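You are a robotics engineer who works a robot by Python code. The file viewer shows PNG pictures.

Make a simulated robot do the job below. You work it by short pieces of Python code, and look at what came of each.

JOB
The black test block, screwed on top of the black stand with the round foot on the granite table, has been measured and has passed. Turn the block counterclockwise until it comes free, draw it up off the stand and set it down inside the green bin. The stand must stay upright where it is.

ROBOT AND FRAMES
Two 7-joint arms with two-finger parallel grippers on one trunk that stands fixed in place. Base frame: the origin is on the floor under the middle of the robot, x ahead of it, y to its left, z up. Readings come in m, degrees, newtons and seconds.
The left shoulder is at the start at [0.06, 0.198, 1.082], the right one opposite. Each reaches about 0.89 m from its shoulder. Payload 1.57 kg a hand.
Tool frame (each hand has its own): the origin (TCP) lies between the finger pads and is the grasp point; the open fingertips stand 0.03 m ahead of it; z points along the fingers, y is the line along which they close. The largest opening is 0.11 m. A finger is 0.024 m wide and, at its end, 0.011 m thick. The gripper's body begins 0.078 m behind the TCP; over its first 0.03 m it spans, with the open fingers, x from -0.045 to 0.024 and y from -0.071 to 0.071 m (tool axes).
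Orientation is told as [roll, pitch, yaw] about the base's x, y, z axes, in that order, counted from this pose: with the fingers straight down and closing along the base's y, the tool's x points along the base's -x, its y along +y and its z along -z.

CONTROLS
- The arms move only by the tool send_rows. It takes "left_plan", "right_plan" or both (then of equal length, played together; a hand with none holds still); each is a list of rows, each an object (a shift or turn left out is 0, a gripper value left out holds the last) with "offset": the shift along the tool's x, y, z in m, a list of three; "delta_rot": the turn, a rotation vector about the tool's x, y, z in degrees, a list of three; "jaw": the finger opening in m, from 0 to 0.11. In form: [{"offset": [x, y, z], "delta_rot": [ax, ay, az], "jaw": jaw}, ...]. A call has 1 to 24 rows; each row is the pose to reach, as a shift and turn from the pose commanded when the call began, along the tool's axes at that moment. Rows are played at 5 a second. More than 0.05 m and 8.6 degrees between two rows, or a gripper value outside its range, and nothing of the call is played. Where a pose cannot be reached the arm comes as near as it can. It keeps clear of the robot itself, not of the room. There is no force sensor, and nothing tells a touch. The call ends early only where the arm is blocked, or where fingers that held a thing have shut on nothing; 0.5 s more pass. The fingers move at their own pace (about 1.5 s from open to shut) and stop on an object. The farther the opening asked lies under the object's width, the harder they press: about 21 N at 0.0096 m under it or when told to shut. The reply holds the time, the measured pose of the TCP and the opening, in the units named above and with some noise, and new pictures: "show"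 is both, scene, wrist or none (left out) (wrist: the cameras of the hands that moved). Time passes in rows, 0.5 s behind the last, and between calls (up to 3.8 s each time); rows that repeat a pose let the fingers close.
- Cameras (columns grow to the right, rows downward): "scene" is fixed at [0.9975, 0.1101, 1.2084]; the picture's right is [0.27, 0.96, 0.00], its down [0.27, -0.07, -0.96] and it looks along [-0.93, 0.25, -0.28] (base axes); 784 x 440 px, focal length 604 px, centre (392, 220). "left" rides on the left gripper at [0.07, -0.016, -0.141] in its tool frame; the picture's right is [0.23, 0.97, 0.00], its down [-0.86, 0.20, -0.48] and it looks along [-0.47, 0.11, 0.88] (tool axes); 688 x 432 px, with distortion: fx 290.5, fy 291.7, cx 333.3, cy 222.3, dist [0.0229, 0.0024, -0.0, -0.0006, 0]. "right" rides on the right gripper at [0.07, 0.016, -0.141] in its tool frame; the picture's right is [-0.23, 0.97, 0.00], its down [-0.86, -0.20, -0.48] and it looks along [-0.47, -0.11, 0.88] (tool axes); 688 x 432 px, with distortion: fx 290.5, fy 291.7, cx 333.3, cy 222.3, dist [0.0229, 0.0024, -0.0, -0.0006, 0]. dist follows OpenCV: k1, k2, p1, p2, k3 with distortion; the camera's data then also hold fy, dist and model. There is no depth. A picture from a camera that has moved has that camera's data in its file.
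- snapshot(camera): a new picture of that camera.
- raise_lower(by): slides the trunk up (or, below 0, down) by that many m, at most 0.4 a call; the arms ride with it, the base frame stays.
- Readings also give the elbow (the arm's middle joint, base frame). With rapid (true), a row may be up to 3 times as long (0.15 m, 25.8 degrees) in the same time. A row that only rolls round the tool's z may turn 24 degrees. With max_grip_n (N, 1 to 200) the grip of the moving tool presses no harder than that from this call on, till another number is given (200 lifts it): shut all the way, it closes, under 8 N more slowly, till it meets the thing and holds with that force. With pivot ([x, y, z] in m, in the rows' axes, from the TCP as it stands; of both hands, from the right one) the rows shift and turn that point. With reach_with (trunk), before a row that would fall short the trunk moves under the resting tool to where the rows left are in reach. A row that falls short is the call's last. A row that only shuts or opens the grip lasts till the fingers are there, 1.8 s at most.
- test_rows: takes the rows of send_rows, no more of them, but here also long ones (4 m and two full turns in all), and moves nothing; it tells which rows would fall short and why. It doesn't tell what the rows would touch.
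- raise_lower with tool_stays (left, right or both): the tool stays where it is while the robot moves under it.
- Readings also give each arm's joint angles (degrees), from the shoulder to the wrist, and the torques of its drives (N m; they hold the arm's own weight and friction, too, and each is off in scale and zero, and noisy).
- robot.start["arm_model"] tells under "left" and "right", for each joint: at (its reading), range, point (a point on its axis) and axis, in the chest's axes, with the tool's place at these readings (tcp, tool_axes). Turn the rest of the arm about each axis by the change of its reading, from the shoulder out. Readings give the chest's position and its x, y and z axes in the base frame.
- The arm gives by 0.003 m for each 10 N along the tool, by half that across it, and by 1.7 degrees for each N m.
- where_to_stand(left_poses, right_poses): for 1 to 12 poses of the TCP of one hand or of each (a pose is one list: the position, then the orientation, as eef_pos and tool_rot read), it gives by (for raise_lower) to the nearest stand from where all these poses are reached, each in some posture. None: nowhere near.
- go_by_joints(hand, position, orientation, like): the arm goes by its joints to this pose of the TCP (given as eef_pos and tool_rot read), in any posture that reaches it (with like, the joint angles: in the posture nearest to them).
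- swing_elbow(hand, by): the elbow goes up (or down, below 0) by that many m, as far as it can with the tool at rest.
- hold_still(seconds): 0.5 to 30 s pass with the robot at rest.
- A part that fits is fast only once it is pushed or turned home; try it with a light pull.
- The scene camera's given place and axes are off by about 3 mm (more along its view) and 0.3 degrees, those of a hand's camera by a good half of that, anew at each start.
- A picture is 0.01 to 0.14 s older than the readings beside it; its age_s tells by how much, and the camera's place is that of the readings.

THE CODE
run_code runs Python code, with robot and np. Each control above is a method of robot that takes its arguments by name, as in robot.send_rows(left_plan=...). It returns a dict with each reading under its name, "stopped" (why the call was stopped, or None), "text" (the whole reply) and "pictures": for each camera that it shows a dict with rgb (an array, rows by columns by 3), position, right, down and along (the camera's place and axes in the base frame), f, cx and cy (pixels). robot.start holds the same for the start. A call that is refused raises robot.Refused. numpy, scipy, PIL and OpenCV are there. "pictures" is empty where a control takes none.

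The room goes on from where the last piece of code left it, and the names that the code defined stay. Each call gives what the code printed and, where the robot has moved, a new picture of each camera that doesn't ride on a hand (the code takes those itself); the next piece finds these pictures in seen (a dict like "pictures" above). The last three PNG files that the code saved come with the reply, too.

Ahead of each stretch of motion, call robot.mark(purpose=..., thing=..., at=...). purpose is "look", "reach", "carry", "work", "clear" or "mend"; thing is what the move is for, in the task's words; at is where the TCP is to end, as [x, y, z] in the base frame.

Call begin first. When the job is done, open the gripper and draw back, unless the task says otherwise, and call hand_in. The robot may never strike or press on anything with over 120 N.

Request:
begin()

```text
The code runs in /workdir/runs/start0.
t: 0.0
left_eef_pos: [0.2787, 0.3677, 1.1223]
left_tool_rot: [0.0, 0.0, 0.0]
left_opening: 0.1101
left_joint angles: [55.3, -31.5, 24.4, 117.2, -4.4, 80.8, -32.6]
left_joint torques: [-0.85, -4.19, 0.47, -6.8, -0.01, 0.1, -0.12]
left_elbow: [-0.0013, 0.1844, 1.3842]
right_eef_pos: [0.3176, 0.037, 1.0753]
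right_tool_rot: [0.0, 0.0, 0.0]
right_opening: 0.1101
right_joint angles: [-52.5, 11.5, -3.1, 111.6, -12.9, 72.8, 54.9]
right_joint torques: [-2.16, -9.16, 0.99, -6.01, 0.06, 0.03, 0.02]
right_elbow: [0.1228, -0.2283, 1.3851]
trunk travel left (down, up): [-0.53, 0.06]
chest position: [0.0001, 0.0002, 1.0827]
chest axes: [[1.0, -0.0002, -0.0005], [0.0002, 1.0, -0.0006], [0.0005, 0.0006, 1.0]]
at 0 s; pictures: scene
```

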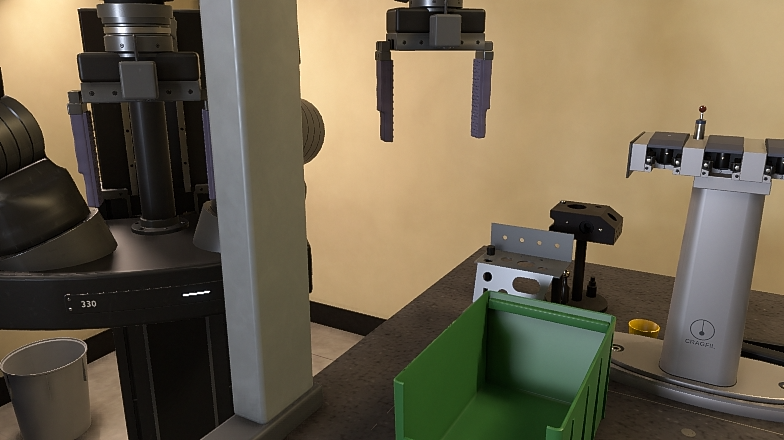

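```python
from PIL import Image
import json
print({k:(v if k not in('pictures',) else None) for k,v in robot.start.items()})
P={}
for c in ['scene','left','right']:
    r=robot.snapshot(camera=c)
    p=r['pictures'][c]; P[c]=p
    print(c,{k:v for k,v in p.items() if k!='rgb'})
    im=Image.fromarray(p['rgb']); im=im.resize((im.width*2,im.height*2),Image.LANCZOS); im.save(f'{c}0.png')
```

```text
{'stopped': None, 'text': 't: 0.0\nleft_eef_pos: [0.2787, 0.3677, 1.1223]\nleft_tool_rot: [0.0, 0.0, 0.0]\nleft_opening: 0.1101\nleft_joint angles: [55.3, -31.5, 24.4, 117.2, -4.4, 80.8, -32.6]\nleft_joint torques: [-0.85, -4.19, 0.47, -6.8, -0.01, 0.1, -0.12]\nleft_elbow: [-0.0013, 0.1844, 1.3842]\nright_eef_pos: [0.3176, 0.037, 1.0753]\nright_tool_rot: [0.0, 0.0, 0.0]\nright_opening: 0.1101\nright_joint angles: [-52.5, 11.5, -3.1, 111.6, -12.9, 72.8, 54.9]\nright_joint torques: [-2.16, -9.16, 0.99, -6.01, 0.06, 0.03, 0.02]\nright_elbow: [0.1228, -0.2283, 1.3851]\ntrunk travel left (down, up): [-0.53, 0.06]\nchest position: [0.0001, 0.0002, 1.0827]\nchest axes: [[1.0, -0.0002, -0.0005], [0.0002, 1.0, -0.0006], [0.0005, 0.0006, 1.0]]', 't': 0.0, 'left_eef_pos': [0.2787, 0.3677, 1.1223], 'left_tool_rot': [0.0, 0.0, 0.0], 'left_opening': 0.1101, 'left_joint angles': [55.3, -31.5, 24.4, 117.2, -4.4, 80.8, -32.6], 'left_joint torques': [-0.85, -4.19, 0.47, -6.8, -0.01, 0.1, -0.12], 'left_elbow': [-0.0013, 0.1844, 1.3842], 'right_eef_pos': [0.3176, 0.037, 1.0753], 'right_tool_rot': [0.0, 0.0, 0.0], 'right_opening': 0.1101, 'right_joint angles': [-52.5, 11.5, -3.1, 111.6, -12.9, 72.8, 54.9], 'right_joint torques': [-2.16, -9.16, 0.99, -6.01, 0.06, 0.03, 0.02], 'right_elbow': [0.1228, -0.2283, 1.3851], 'trunk travel left (down, up)': [-0.53, 0.06], 'chest position': [0.0001, 0.0002, 1.0827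], 'chest axes': [[1.0, -0.0002, -0.0005], [0.0002, 1.0, -0.0006], [0.0005, 0.0006, 1.0]], 'pictures': None, 'arm_model': {'left': {'at': [55.26, -31.47, 24.37, 117.25, -4.35, 80.78, -32.65], 'range': [[-129.0, 129.0], [-84.0, 118.0], [-147.0, 147.0], [2.0, 147.0], [-164.0, 164.0], [-81.0, 81.0], [-172.0, 172.0]], 'point': [[0.0595, 0.1429, -0.1502], [0.0594, 0.1978, 0.0004], [0.0319, 0.1875, 0.088], [-0.0042, 0.1831, 0.3036], [0.0883, 0.2456, 0.322], [0.2777, 0.3669, 0.2857], [0.2777, 0.3669, 0.2157]], 'axis': [[-0.0005, 0.3424, 0.9396], [-0.8216, 0.5355, -0.1956], [0.298, 0.111, -0.9481], [-0.5479, 0.8332, -0.0747], [-0.8314, -0.5324, 0.1592], [-0.5392, 0.8422, 0.0003], [-0.0007, -0.0008, 1.0]], 'slides': [False, False, False, False, False, False, False], 'tcp': [0.2779, 0.3671, 0.0427], 'tool_axes': [[-1.0, 0.0003, -0.0007], [0.0003, 1.0, 0.0008], [0.0007, 0.0008, -1.0]]}, 'right': {'at': [-52.49, 11.53, -3.11, 111.61, -12.87, 72.76, 54.91], 'range': [[-129.0, 129.0], [-84.0, 118.0], [-147.0, 147.0], [2.0, 147.0], [-164.0, 164.0], [-81.0, 81.0], [-172.0, 172.0]], 'point': [[0.0595, -0.144, -0.1504], [0.0594, -0.1991, 0.0002], [0.0706, -0.2164, 0.0902], [0.1198, -0.2292, 0.3028], [0.1912, -0.1415, 0.3047], [0.3164, 0.0365, 0.2374], [0.3164, 0.0366, 0.1674]], 'axis': [[0.0005, 0.3435, -0.9392], [-0.7933, 0.5719, 0.2087], [0.1212, -0.1876, 0.9748], [-0.7598, 0.6144, 0.2127], [0.5493, 0.7816, -0.2956], [-0.8181, 0.575, -0.0001], [0.0005, 0.0006, -1.0]], 'slides': [False, False, False, False, False, False, False], 'tcp': [0.3165, 0.0367, -0.0056], 'tool_axes': [[-1.0, 0.0002, -0.0005], [0.0002, 1.0, 0.0006], [0.0005, 0.0006, -1.0]]}}}
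scene {'position': array([0.9975, 0.1101, 1.2084]), 'right': array([0.2652, 0.9642, 0.    ]), 'down': array([ 0.2708, -0.0745, -0.9597]), 'along': array([-0.9254,  0.2545, -0.2809]), 'f': 604.4, 'cx': 392.0, 'cy': 220.0, 'age_s': 0.048}
left {'position': array([0.211 , 0.3519, 1.2632]), 'right': array([-0.2252,  0.9744, -0.001 ]), 'down': array([0.8557, 0.1982, 0.4781]), 'along': array([ 0.466 ,  0.1068, -0.8783]), 'f': 290.5, 'cx': 333.3, 'cy': 222.3, 'fy': 291.7, 'dist': array([ 0.0229,  0.0024, -0.    , -0.0006,  0.    ]), 'model': 'radial', 'age_s': 0.031}
right {'position': array([0.2489, 0.0531, 1.2148]), 'right': array([2.275e-01, 9.738e-01, 3.000e-04]), 'down': array([ 0.855 , -0.1999,  0.4785]), 'along': array([ 0.466 , -0.1086, -0.8781]), 'f': 290.5, 'cx': 333.3, 'cy': 222.3, 'fy': 291.7, 'dist': array([ 0.0229,  0.0024, -0.    , -0.0006,  0.    ]), 'model': 'radial', 'age_s': 0.045}
at 0 s; pictures: scene0.png, left0.png, right0.png
```

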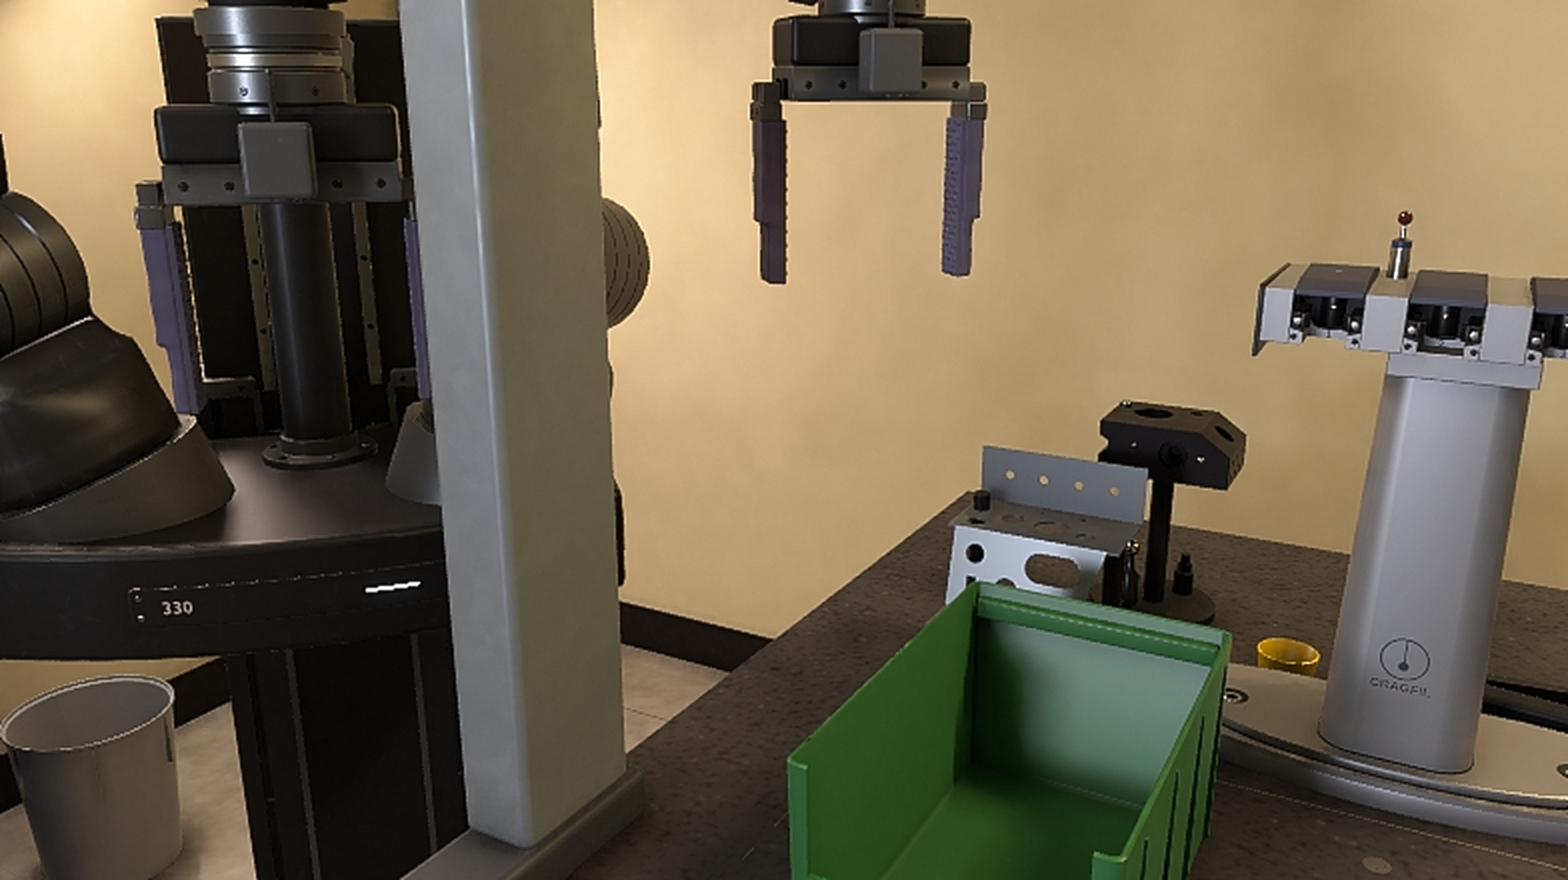

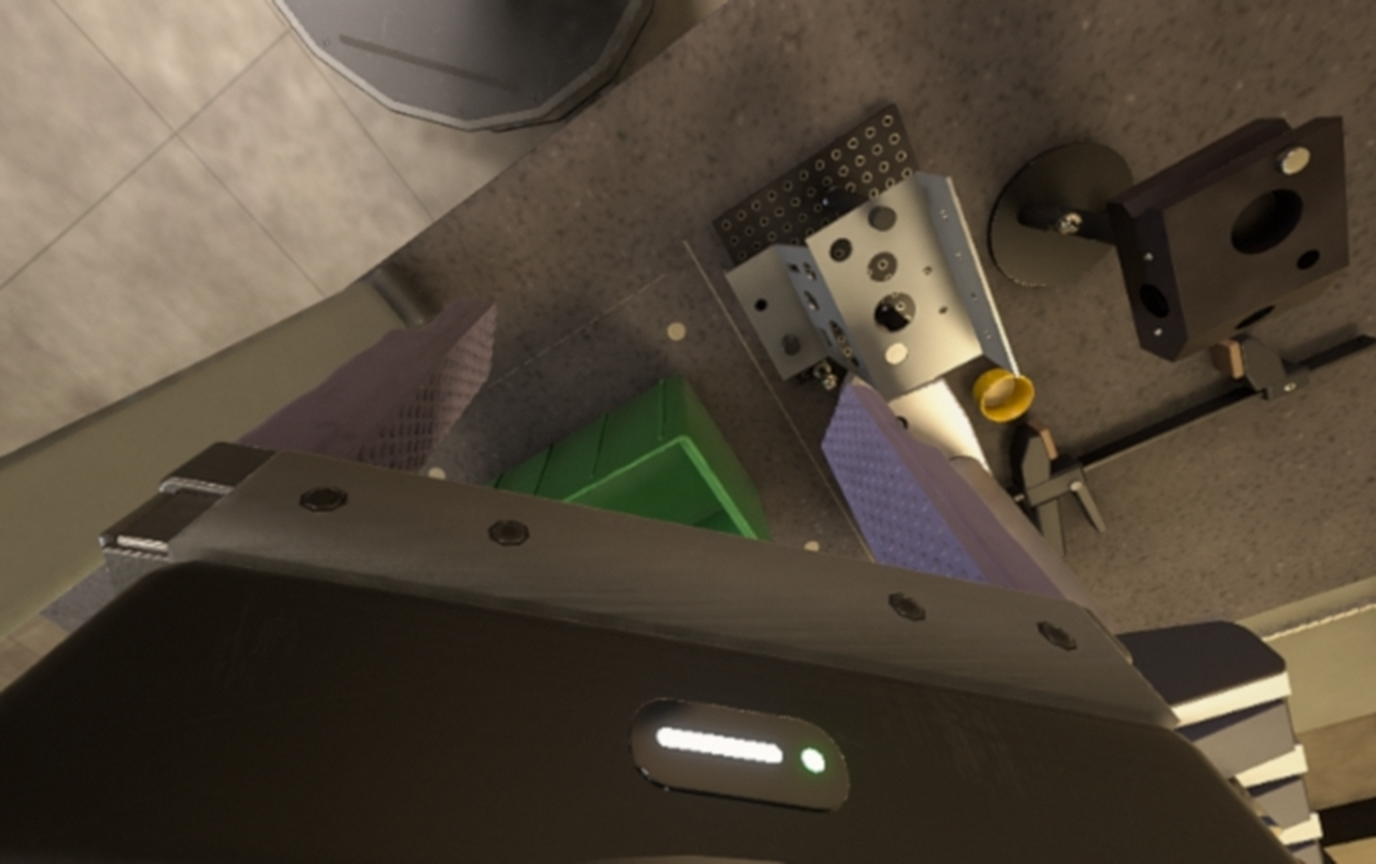

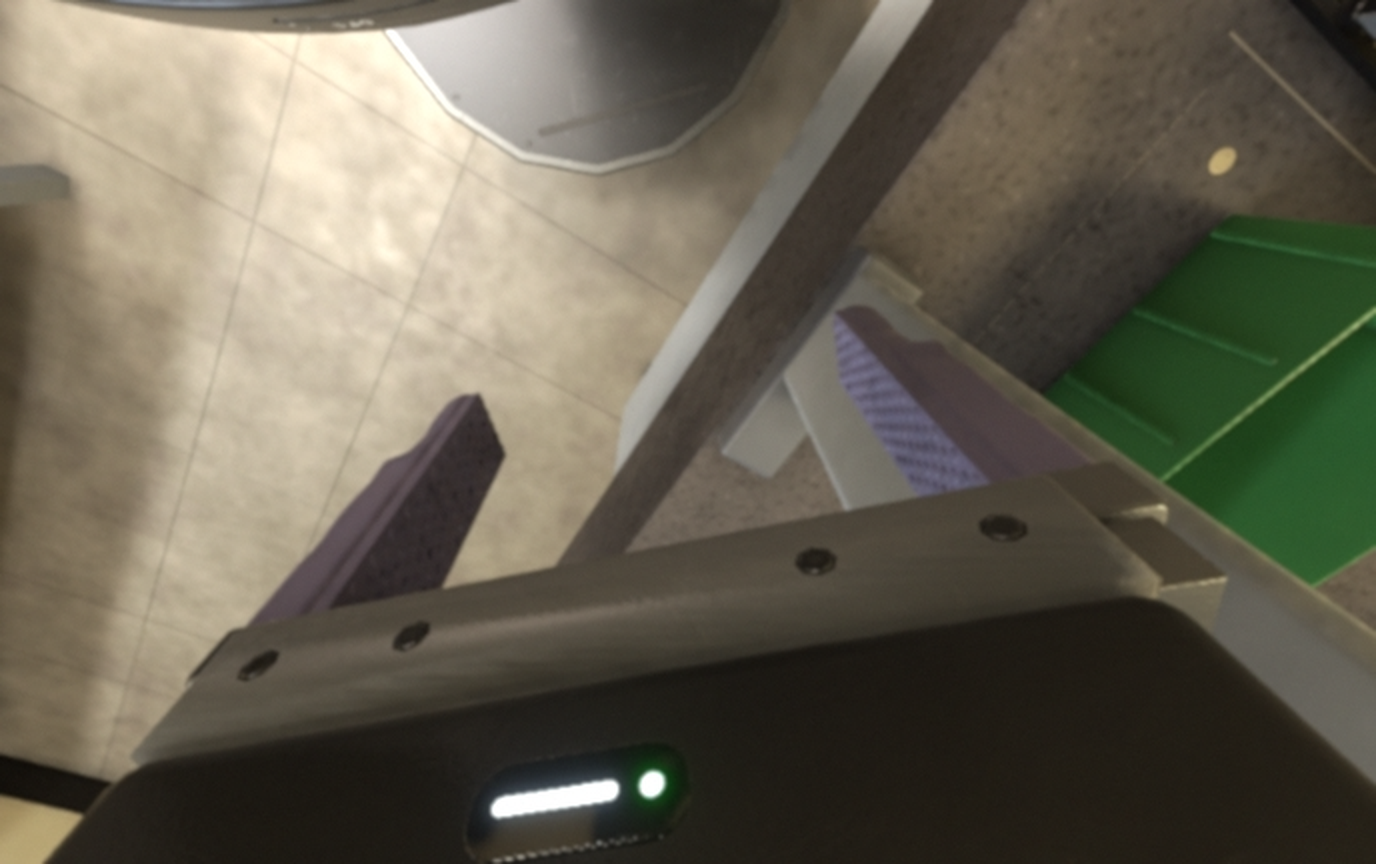

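```python
import cv2
from PIL import ImageDraw
def crop(p,box,s,name,gamma=1.0,grid=10):
    a=p['rgb'].astype(float)/255
    a=(a**gamma*255).astype(np.uint8)
    im=Image.fromarray(a).crop(box); im=im.resize((im.width*s,im.height*s),Image.BICUBIC)
    d=ImageDraw.Draw(im)
    if grid:
        for u in range((box[0]//grid+1)*grid,box[2],grid):
            x=(u-box[0]+0.5)*s; d.line([(x,0),(x,8)],fill=(255,255,0)); d.text((x+2,8),str(u),fill=(255,255,0))
        for v in range((box[1]//grid+1)*grid,box[3],grid):
            y=(v-box[1]+0.5)*s; d.line([(0,y),(8,y)],fill=(255,255,0)); d.text((10,y-5),str(v),fill=(255,255,0))
    im.save(name)
crop(P['scene'],(520,185,660,325),8,'a.png',0.55)
crop(P['left'],(480,40,688,210),6,'b.png',0.6)
def ray(p,u,v):
    if 'dist' in p:
        K=np.array([[p['f'],0,p['cx']],[0,p['fy'],p['cy']],[0,0,1]])
        x,y=cv2.undistortPoints(np.array([[[u,v]]],float),K,np.array(p['dist']))[0,0]
    else: x,y=(u-p['cx'])/p['f'],(v-p['cy'])/p['f']
    d=np.array(p['along'])+x*np.array(p['right'])+y*np.array(p['down'])
    return np.array(p['position']),d/np.linalg.norm(d)
def proj(p,X):
    d=np.array(X)-p['position']; c=np.array([d@p['right'],d@p['down'],d@p['along']])
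    if 'dist' in p:
        K=np.array([[p['f'],0,p['cx']],[0,p['fy'],p['cy']],[0,0,1]])
        return cv2.projectPoints(c[None],np.zeros(3),np.zeros(3),K,np.array(p['dist']))[0][0,0]
    return np.array([p['cx']+p['f']*c[0]/c[2],p['cy']+p['f']*c[1]/c[2]])
def tri(*obs):
    A=np.zeros((3,3));b=np.zeros(3);R=[ray(*o) for o in obs]
    for o,d in R:
        M=np.eye(3)-np.outer(d,d);A+=M;b+=M@o
    X=np.linalg.solve(A,b)
    return X,[float(np.linalg.norm(np.cross(X-o,d))) for o,d in R]
def onz(p,u,v,z):
    o,d=ray(p,u,v); return o+d*(z-o[2])/d[2]
np.set_printoptions(precision=4,suppress=True)
```

```text
at 0 s; pictures: a.png, b.png
```

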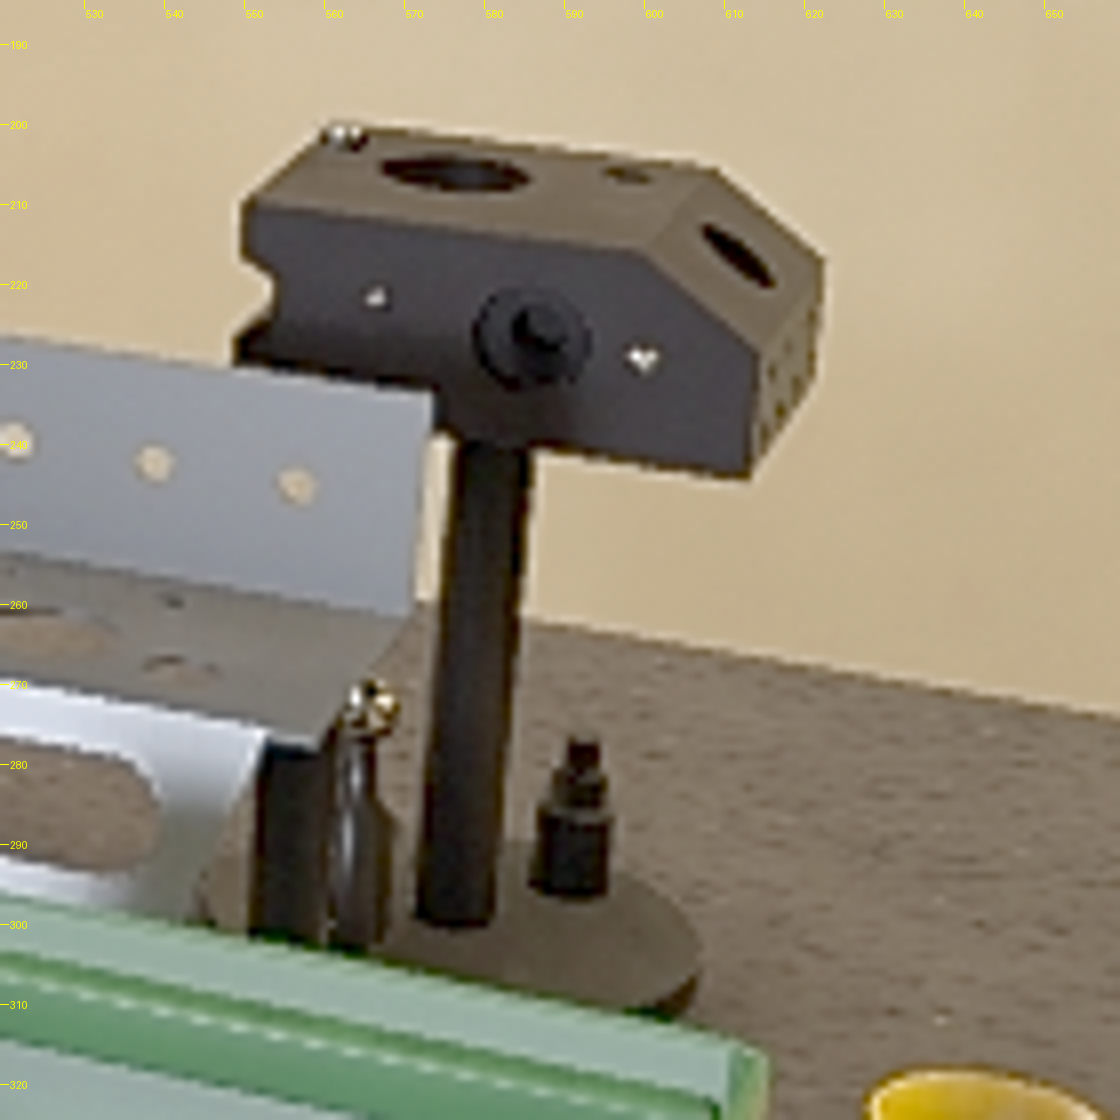

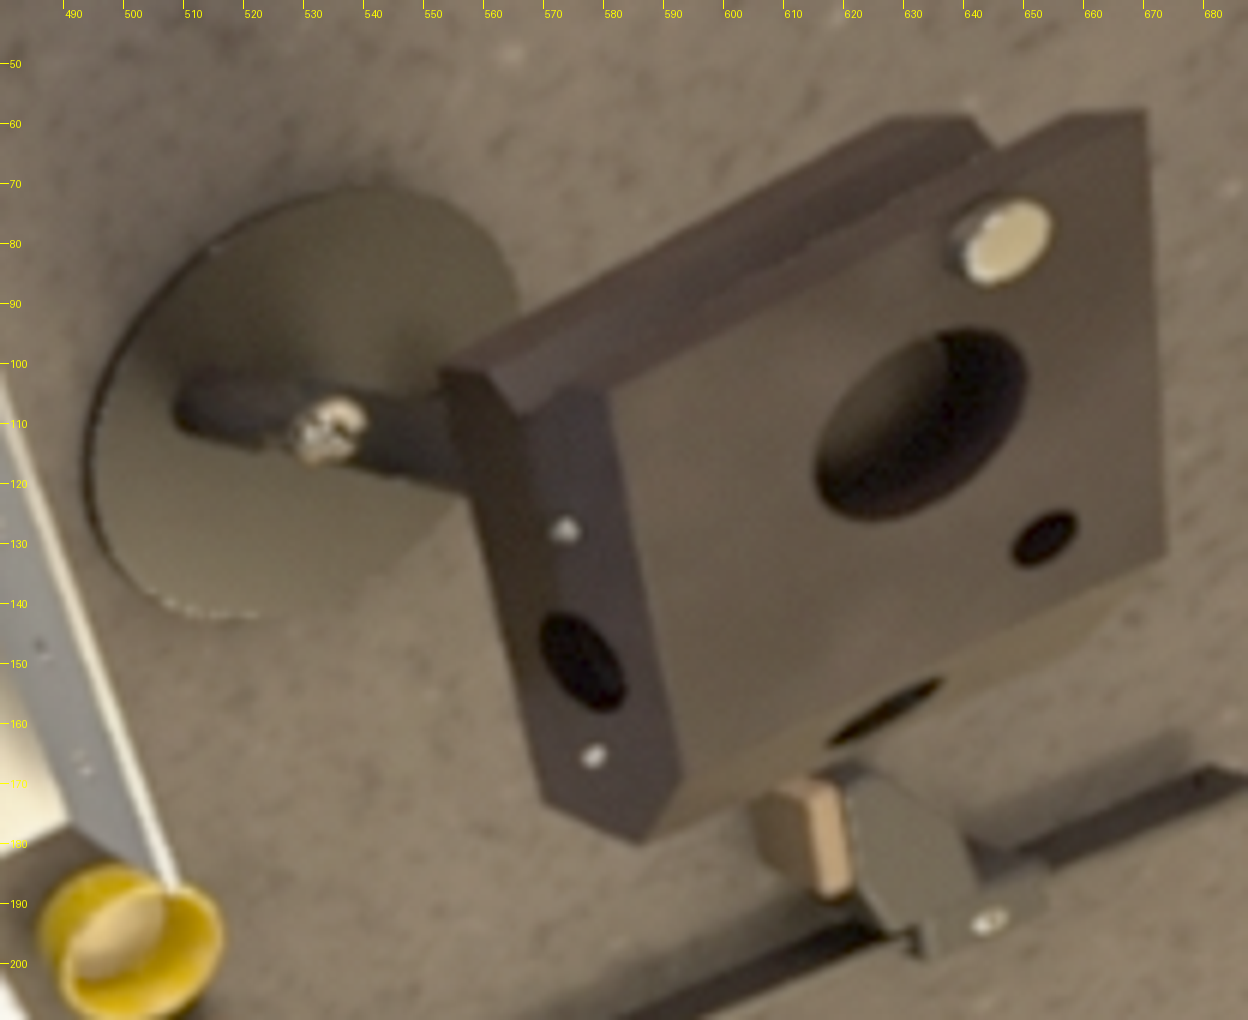

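```python
S=P['scene'];L=P['left'];Rr=P['right']
pts={'bighole':((576.3,206),(633,110.3)),'small':((598,206.2),(653.5,129)),'disc':((562.3,201),(647.5,79.5)),
'dot1':((566.6,221.6),(573.7,127.6)),'dot2':((599.8,229),(578.5,165.3)),'sidehole':((586,226.6),(576.5,150)),
'tfl':((550,209.8),(580.5,104.5)),'tfr':((600,215.8),(593,169)),'cfr':((614,228.8),(586,180)),'bfr':((613,244.3),(570,173)),
'tbr':((609,205.5),(673.7,131.5)),'tbl':((561,200),(670.3,57.8)),'ball':((565.8,273),(534.5,111)),
'cup':((644,324),(503,198)),'bincorner':((487,291),(342,219.5))}
X={}
for k,(a,b) in pts.items():
    X[k],e=tri((S,*a),(L,*b)); print(k,X[k],np.round(e,4))
crop(S,(380,200,700,440),4,'a.png',0.6,20)
crop(L,(220,30,560,290),4,'b.png',0.7,20)
crop(S,(600,90,784,420),4,'c.png',0.7,20)
```

```text
bighole [0.188  0.6355 0.9635] [0.0021 0.0021]
small [0.1988 0.6668 0.9635] [0.0017 0.0017]
disc [0.1635 0.6255 0.9666] [0.0027 0.0027]
dot1 [0.2134 0.6049 0.9475] [0.0023 0.0023]
dot2 [0.2482 0.6394 0.9429] [0.0016 0.0016]
sidehole [0.2335 0.6257 0.9436] [0.002 0.002]
tfl [0.1934 0.5865 0.9621] [0.0021 0.0021]
tfr [0.2463 0.6386 0.9628] [0.0014 0.0014]
cfr [0.261  0.6547 0.946 ] [0.0019 0.0019]
bfr [0.2614 0.6552 0.9215] [0.0014 0.0014]
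tbr [0.197  0.6878 0.9627] [0.0016 0.0016]
tbl [0.1449 0.6346 0.9631] [0.0029 0.0029]
ball [0.2066 0.6155 0.8595] [0.0022 0.0022]
cup [0.337  0.664  0.8251] [0.0005 0.0005]
bincorner [0.3825 0.4003 0.9247] [0.0032 0.0032]
at 0 s; pictures: a.png, b.png, c.png
```

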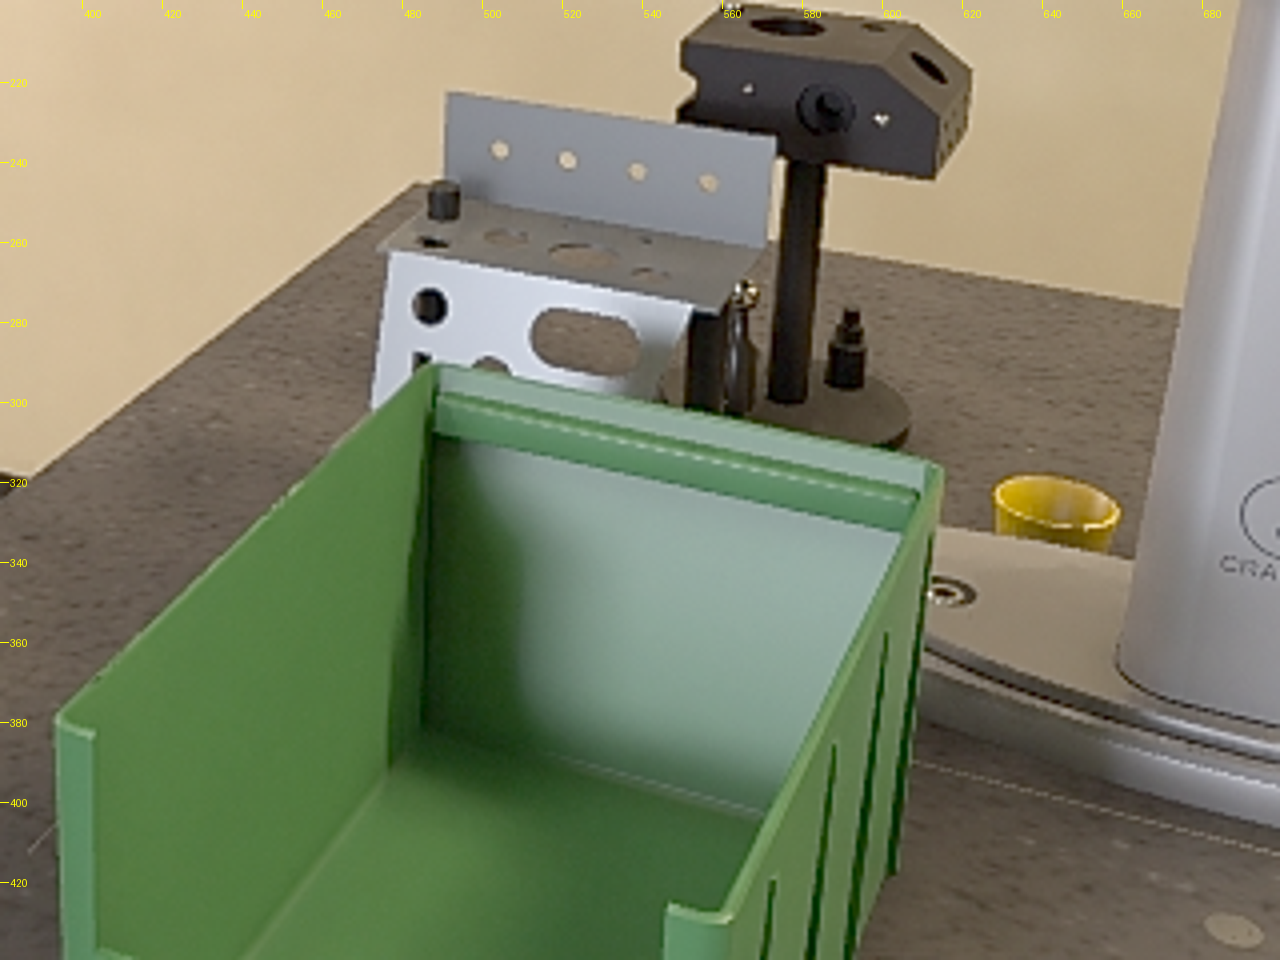

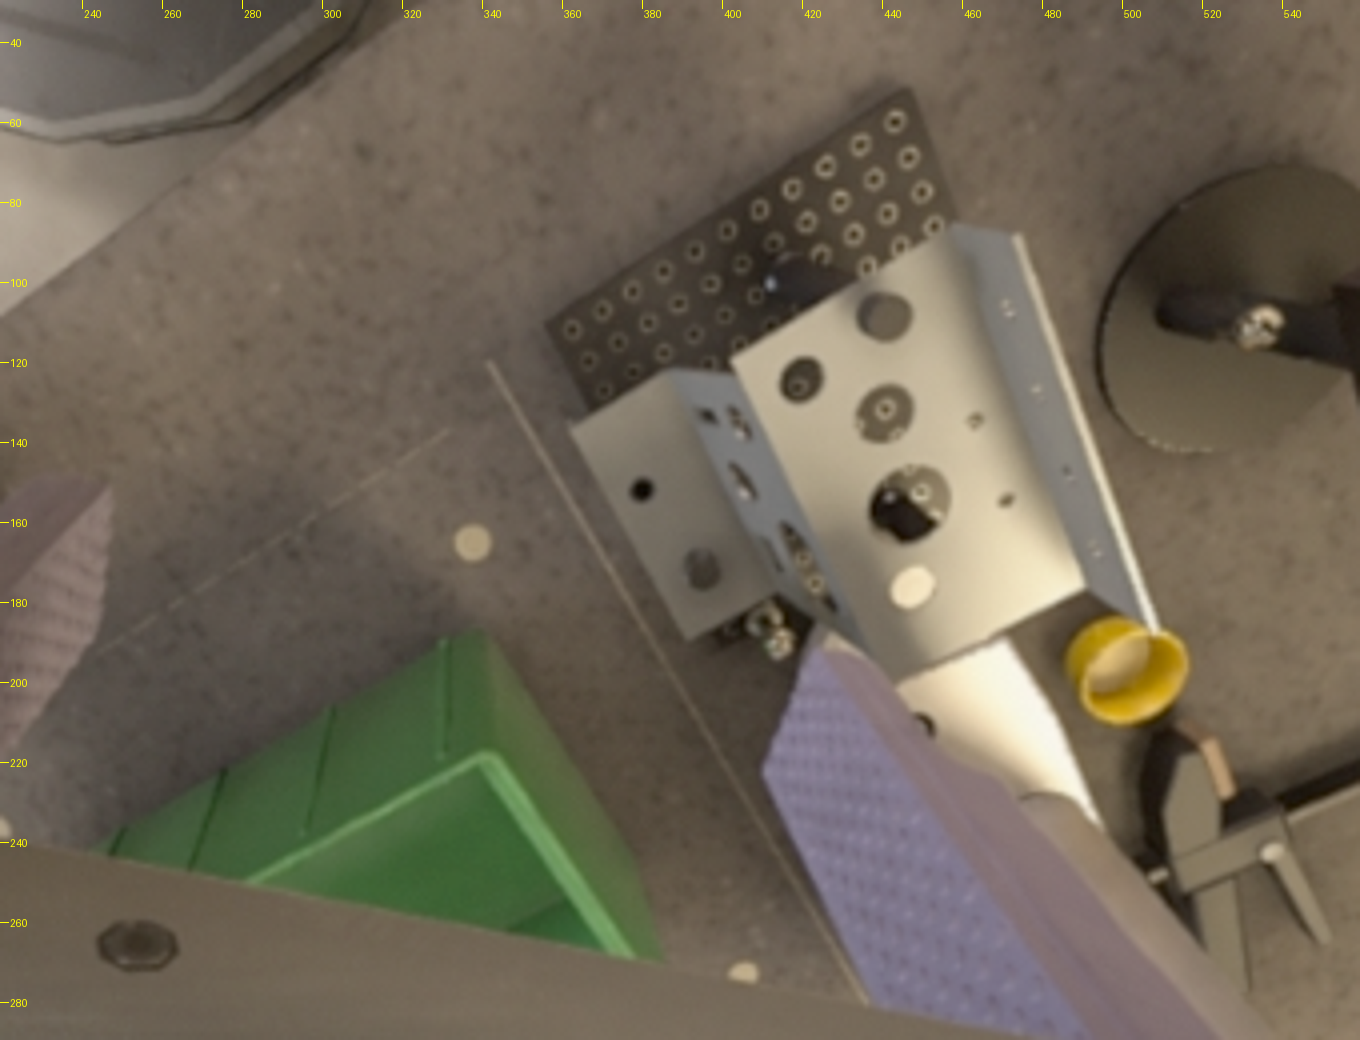

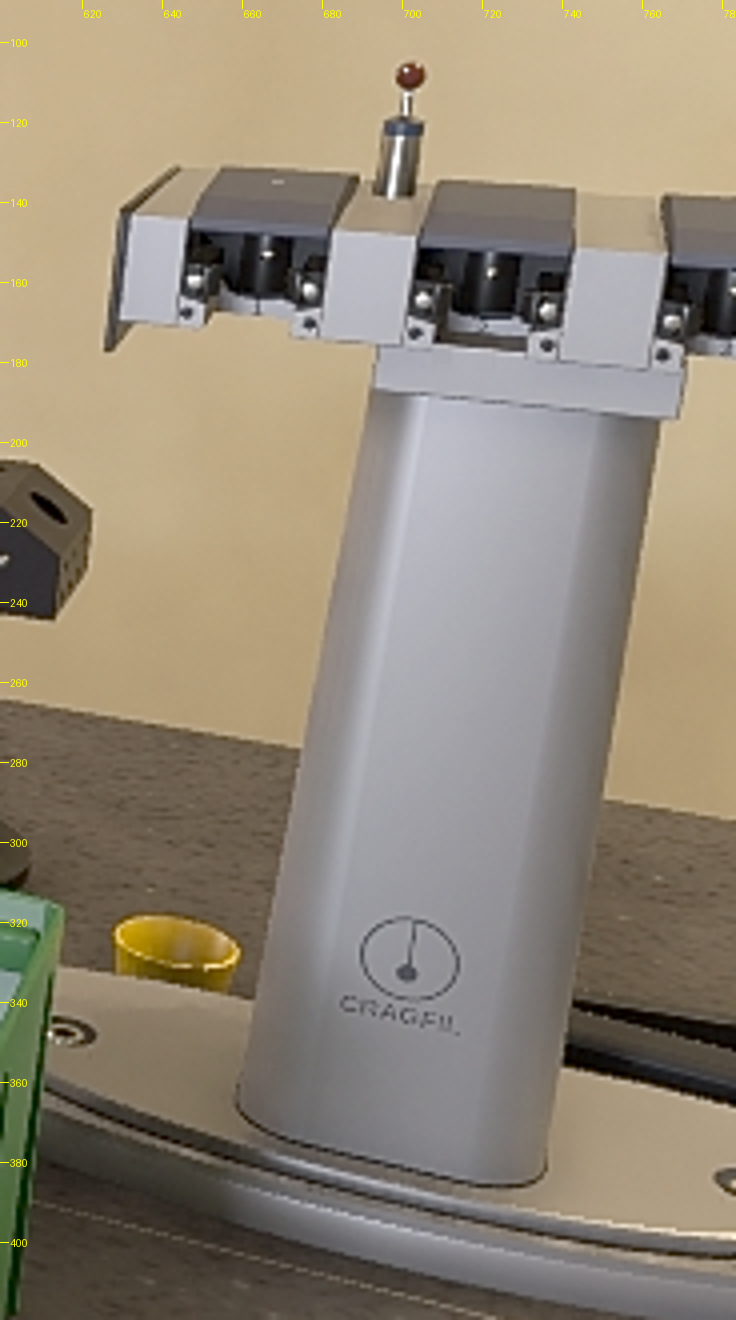

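```python
print('table dot',tri((L,337.7,165),(Rr,610.8,80)))
print('line end',tri((L,342,120),(Rr,616,17)))
print('bin bottom corner',tri((L,339,187),(Rr,616,107)))
print('rack screw',tri((S,615,347.5),(L,448,211)))
print('sheet top corners',tri((S,491,222.5),(L,474,88)),tri((S,573.5,234),(L,508.5,187)))
for z in (0.80,0.81,0.82):
    print(z,'post base',onz(S,576.5,298.5,z),'foot',onz(L,529.5,106.5,z),'rackbase',onz(S,698,370,z))
print('bin rim')
for uv in [(487,291),(614.5,316),(560,429),(394,378)]: print(onz(S,*uv,0.925))
print('bin rim L',onz(L,341,218.5,0.925),onz(L,282,250,0.925),onz(L,376,268,0.925))
print('bin rim R',onz(Rr,582,240,0.925),onz(Rr,687,155.5,0.925))
print('bin floor corner',[onz(S,485,382,z) for z in (0.79,0.80,0.81,0.82)])
print('column foot',[onz(S,*uv,0.83) for uv in [(234,413),(264,424),(313,386)]])
print('table edge',onz(L,360,0,0.8),onz(L,200,128,0.8))
crop(L,(520,270,688,432),6,'a.png',0.7,20)
crop(Rr,(260,0,688,300),3,'b.png',0.7,20)
crop(S,(180,0,420,440),3,'c.png',0.7,20)
```

```text
table dot (array([0.3522, 0.3916, 0.796 ]), [0.0003803538525722722, 0.0003803538525722458])
line end (array([0.2828, 0.3817, 0.796 ]), [0.00031844495076989936, 0.0003184449507698977])
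bin bottom corner (array([0.3874, 0.4023, 0.7998]), [0.0007700490647398544, 0.0007700490647396332])
rack screw (array([0.3799, 0.5881, 0.8214]), [0.001383113708837271, 0.0013831137088374502])
sheet top corners (array([0.201 , 0.486 , 0.9517]), [0.003196435894517052, 0.0031964358945170074]) (array([0.2862, 0.5711, 0.9524]), [0.0016255381411076804, 0.0016255381411077025])
0.8 post base [0.1825 0.6531 0.8   ] foot [0.2027 0.6468 0.8   ] rackbase [0.4279 0.6799 0.8   ]
0.81 post base [0.2025 0.6398 0.81  ] foot [0.2028 0.6404 0.81  ] rackbase [0.4419 0.6659 0.81  ]
0.82 post base [0.2224 0.6265 0.82  ] foot [0.203 0.634 0.82 ] rackbase [0.4558 0.652  0.82  ]
bin rim
[0.3842 0.3961 0.925 ]
[0.4843 0.5009 0.925 ]
[0.6469 0.3398 0.925 ]
[0.5425 0.2371 0.925 ]
bin rim L [0.3826 0.4016 0.925 ] [0.4493 0.3331 0.925 ] [0.4496 0.4701 0.925 ]
bin rim R [0.4907 0.292  0.925 ] [0.4094 0.3715 0.925 ]
bin floor corner [array([0.3662, 0.4078, 0.79  ]), array([0.3812, 0.4007, 0.8   ]), array([0.3963, 0.3936, 0.81  ]), array([0.4114, 0.3865, 0.82  ])]
column foot [array([0.4124, 0.0963, 0.83  ]), array([0.4406, 0.1258, 0.83  ]), array([0.382 , 0.1852, 0.83  ])]
table edge [0.137  0.3693 0.8   ] [0.3431 0.1721 0.8   ]
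at 0 s; pictures: a.png, b.png, c.png
```

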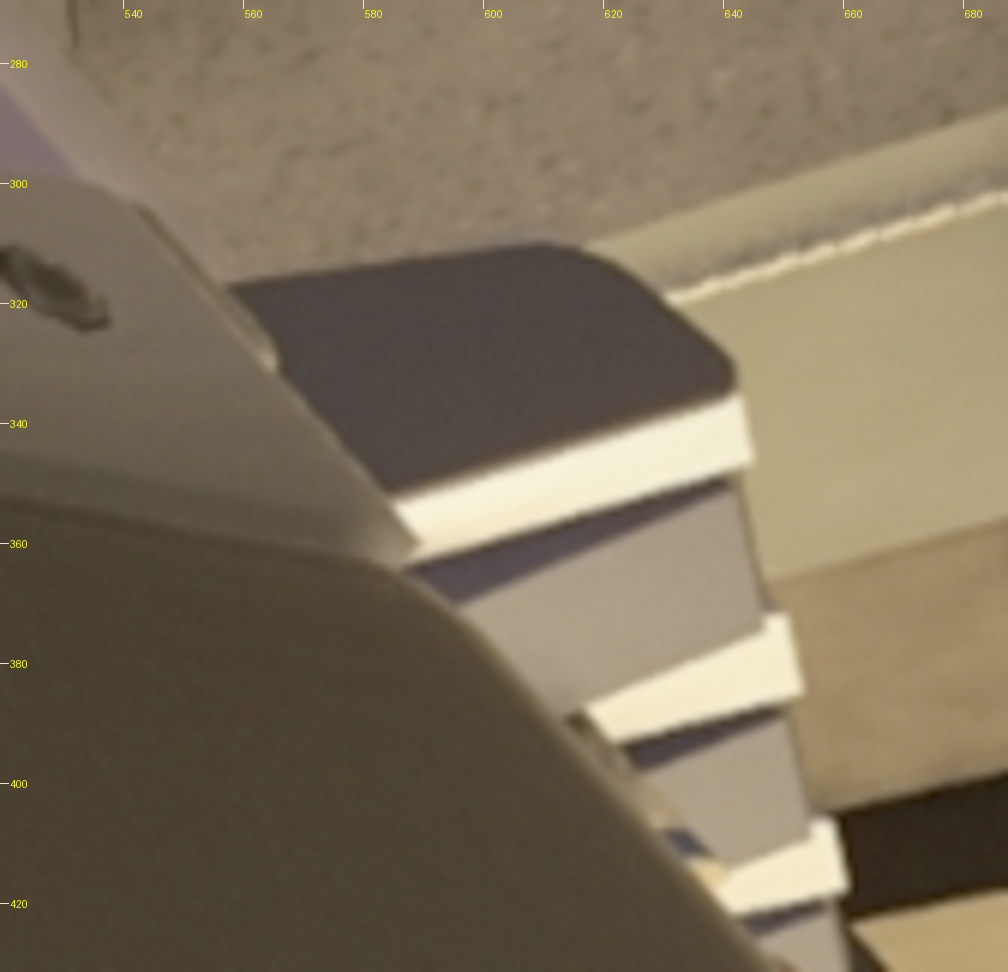

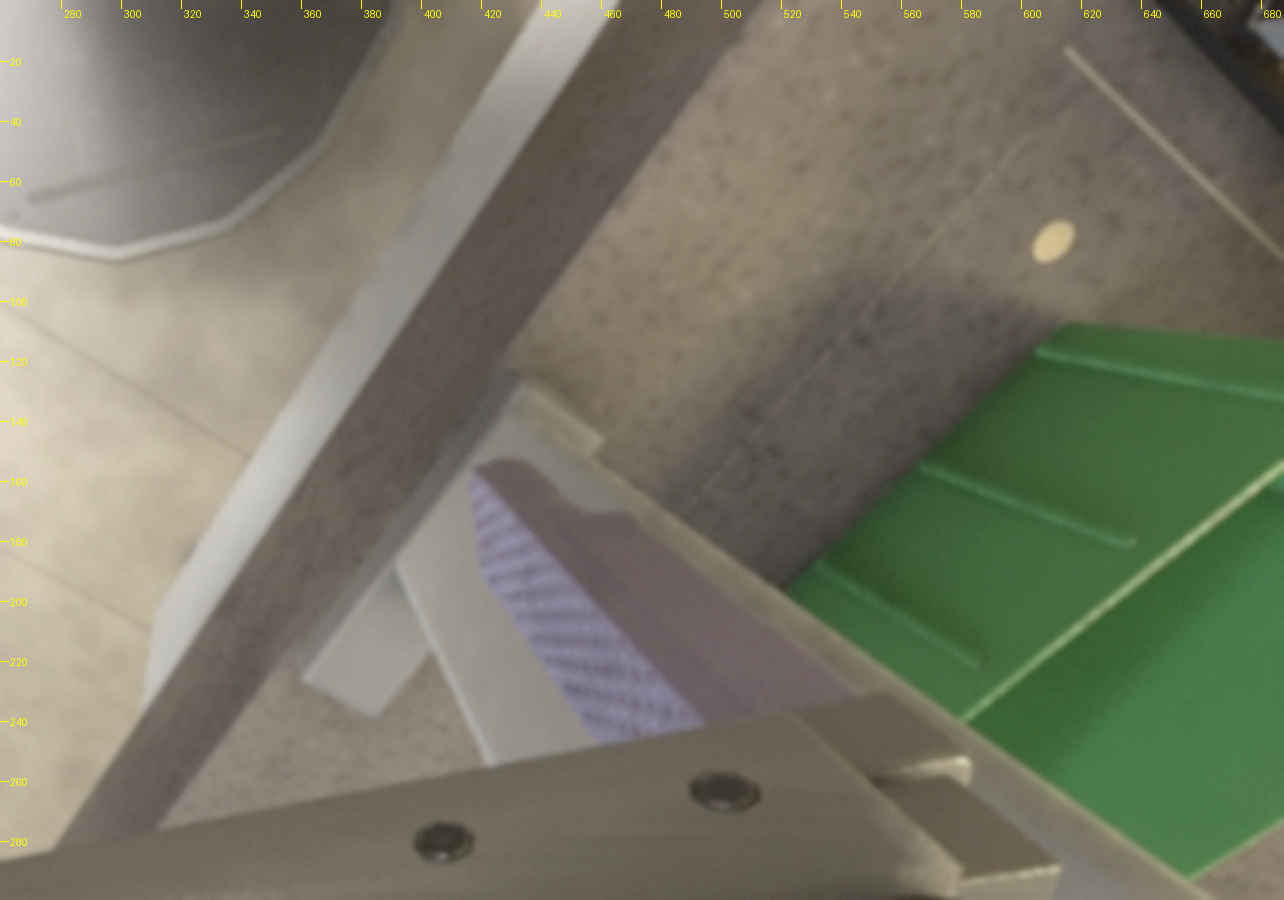

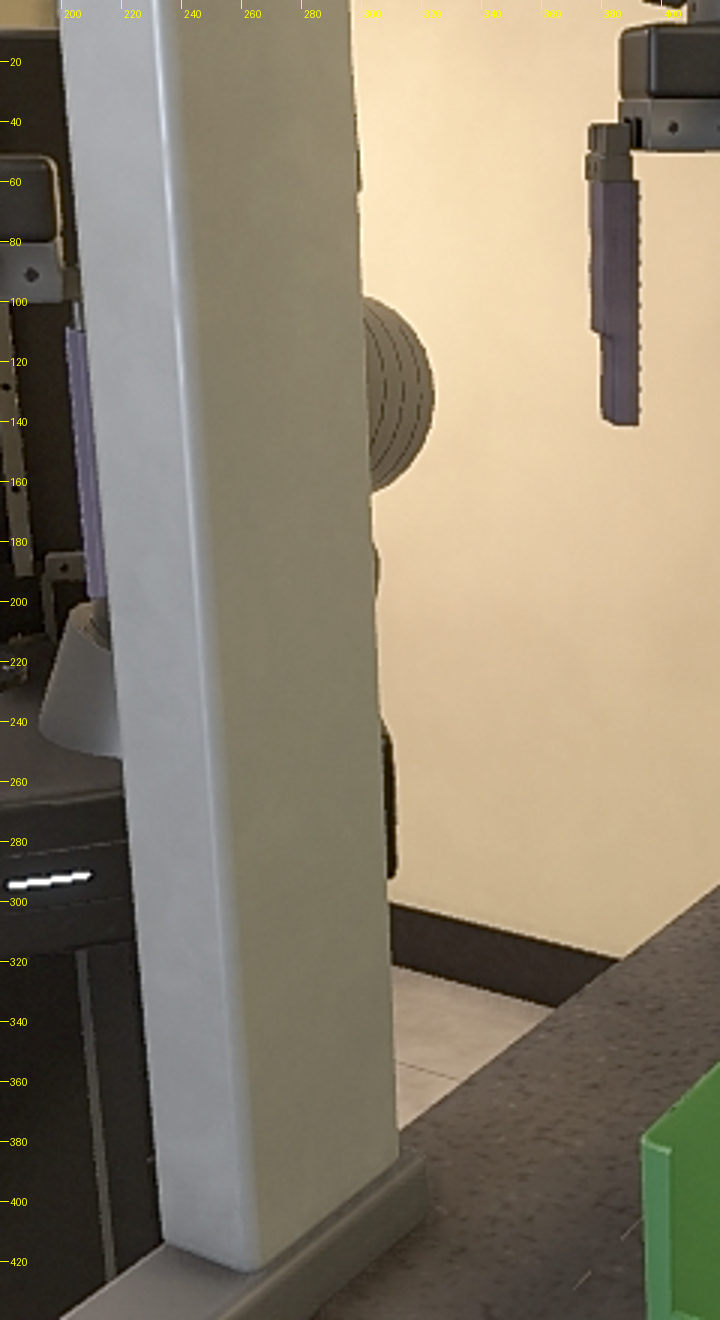

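```python
from scipy.spatial.transform import Rotation as Rot
from scipy.optimize import least_squares
print('rack corner',tri((S,644,131),(L,643,336)))
AM=robot.start['arm_model']['left']
R0=np.diag([-1.,1,-1])
def Rtool(rpy): return Rot.from_euler('xyz',rpy,degrees=True).as_matrix()@R0
def fk(q,chest=np.array([0,0,1.0827]),full=False):
    T=np.eye(4);pts=[]
    for i in range(7):
        a=np.array(AM['axis'][i]);a=a/np.linalg.norm(a);p=np.array(AM['point'][i])
        pts.append((T@np.r_[p,1])[:3]+chest)
        R=Rot.from_rotvec(a*np.radians(q[i]-AM['at'][i])).as_matrix()
        M=np.eye(4);M[:3,:3]=R;M[:3,3]=p-R@p;T=T@M
    pos=(T@np.r_[AM['tcp'],1])[:3]+chest
    Rm=T[:3,:3]@np.array(AM['tool_axes']).T
    return (pos,Rm,pts) if full else (pos,Rm)
rng=np.array(AM['range'])
def ik(pos,rpy,q0,fix=None,chest=np.array([0,0,1.0827])):
    Rt=Rtool(rpy)
    def f(q):
        p,R=fk(q,chest);r=np.r_[(p-pos)*100,Rot.from_matrix(Rt.T@R).as_rotvec()*20]
        return np.r_[r,(q[fix[0]]-fix[1])*0.1] if fix else np.r_[r,(q-q0)*1e-4]
    lo=rng[:,0].copy();hi=rng[:,1].copy();lo[6]=-400;hi[6]=400
    s=least_squares(f,np.clip(q0,lo+.01,hi-.01),bounds=(lo,hi));return s.x,s.cost
q0=np.array(AM['at'])
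for j3 in range(-80,101,20):
    q,c=ik(np.array([0.203,0.643,0.95]),[0,0,45],q0,(2,j3)); print(j3,np.round(q,1),round(c,4),fk(q,full=True)[2][3])
def rows(cur_p,cur_rpy,poses):
    Rc=Rtool(cur_rpy);out=[]
    for ps in poses:
        r={'offset':(Rc.T@(np.array(ps[0])-cur_p)).tolist(),'delta_rot':Rot.from_matrix(Rc.T@Rtool(ps[1])).as_rotvec(degrees=True).tolist()}
        if len(ps)>2 and ps[2] is not None: r['jaw']=float(ps[2])
        out.append(r)
    return out
cur_p=np.array(robot.start['left_eef_pos']);cur_r=np.array([0.,0,0])
for yaw in (45,-45,-135):
    r=robot.test_rows(left_plan=rows(cur_p,cur_r,[([0.203,0.643,1.05],[0,0,yaw]),([0.203,0.643,0.95],[0,0,yaw])]))
    print(yaw,r['text'])
```

```text
rack corner (array([0.3387, 0.6252, 1.1017]), [0.0010609431518942213, 0.0010609431518945776])
-80 [  4.8  22.3 -80.   97.   21.6  59.7 -42.9] 0.0 [0.1787 0.3374 1.333 ]
-60 [ 16.8  12.5 -60.   97.    6.5  57.4 -31.9] 0.0 [0.1307 0.3503 1.3436]
-40 [ 33.2   8.8 -40.   97.   -0.6  57.1 -26.7] 0.0 [0.1089 0.3571 1.3446]
-20 [ 51.1   7.3 -20.   97.   -4.9  57.3 -23.5] 0.0 [0.0956 0.3615 1.344 ]
0 [ 69.3   6.9  -0.   97.   -8.3  57.5 -21. ] 0.0 [0.0851 0.3652 1.3429]
20 [ 87.6   7.3  20.   97.  -11.7  57.9 -18.5] 0.0 [0.0747 0.3689 1.3413]
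40 [105.4   8.8  40.   97.  -15.8  58.5 -15.5] 0.0 [0.0618 0.3738 1.3385]
60 [121.9  12.4  60.   97.  -22.5  59.9 -10.7] 0.0 [0.0415 0.3819 1.332 ]
80 [129.   20.8  74.3  95.3 -34.1  65.3  -2.5] 0.2924 [0.0118 0.4022 1.3115]
100 [129.   41.5  92.8  92.8 -58.   81.   11.6] 1.1857 [-0.0404  0.4467  1.239 ]
45 every row is in reach
-45 every row is in reach
-135 left hand would fall short: row 1 (row 1: joint 6, 7 at its end (1 is at the shoulder); short by 0.016 m and 7.0 degrees; another posture of the arm reaches the last pose; with reach_with the robot looks for a place from which the rows are in reach)
at 0 s; pictures: scene
```

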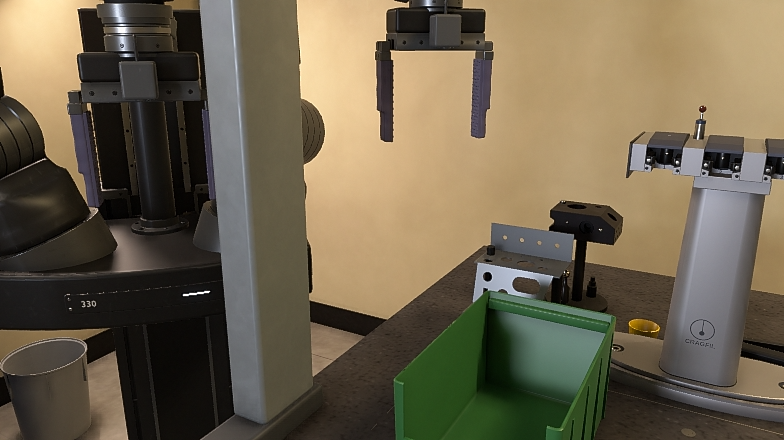

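```python
def ease(n):
    t=np.arange(1,n+1)/n; return (1-np.cos(np.pi*t))/2
LOG=[]
def go(poses,show='both',test=False,**kw):
    global cur_p,cur_r
    rw=rows(cur_p,cur_r,poses)
    if test: 
        print(robot.test_rows(left_plan=rw)['text']);return
    r=robot.send_rows(left_plan=rw,show=show,**kw)
    LOG.append(r)
    if not r['stopped']: cur_p=np.array(poses[-1][0],float);cur_r=np.array(poses[-1][1],float)
    rep(r);return r
def rep(r):
    print('stopped',r['stopped'],'t',r['t'],'cmd',cur_p,cur_r)
    for k in ('left_eef_pos','left_tool_rot','left_opening','left_joint angles','left_joint torques','chest position'): print(' ',k,r[k])
def bez(P_,s):
    P_=[np.array(p,float) for p in P_]
    while len(P_)>1: P_=[a*(1-s)+b*s for a,b in zip(P_[:-1],P_[1:])]
    return P_[0]
H=np.array([0.203,0.643,1.015])
poses=[(bez([cur_p,[0.203,0.62,1.08],H],s),[0,0,-45*s],0.11) for s in ease(12)]
robot.mark(purpose='reach',thing='black test block',at=[0.203,0.643,0.956])
r=go(poses)
L1=r['pictures']['left'];S1=r['pictures']['scene']
crop(L1,(0,0,688,432),2,'a.png',0.7,40)
crop(S1,(480,30,700,320),4,'b.png',0.6,20)
```

```text
stopped None t 3.5 cmd [0.203 0.643 1.015] [  0.   0. -45.]
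  left_eef_pos [0.2025, 0.6428, 1.0182]
  left_tool_rot [-0.1, 0.0, -45.1]
  left_opening 0.1101
  left_joint angles [57.8, 1.9, -10.6, 91.7, -7.6, 68.0, -111.7]
  left_joint torques [-0.88, -13.05, 0.96, -6.44, 0.0, 0.1, -0.11]
  chest position [0.0006, 0.0017, 1.0825]
at 3 s; pictures: scene, a.png, b.png
```

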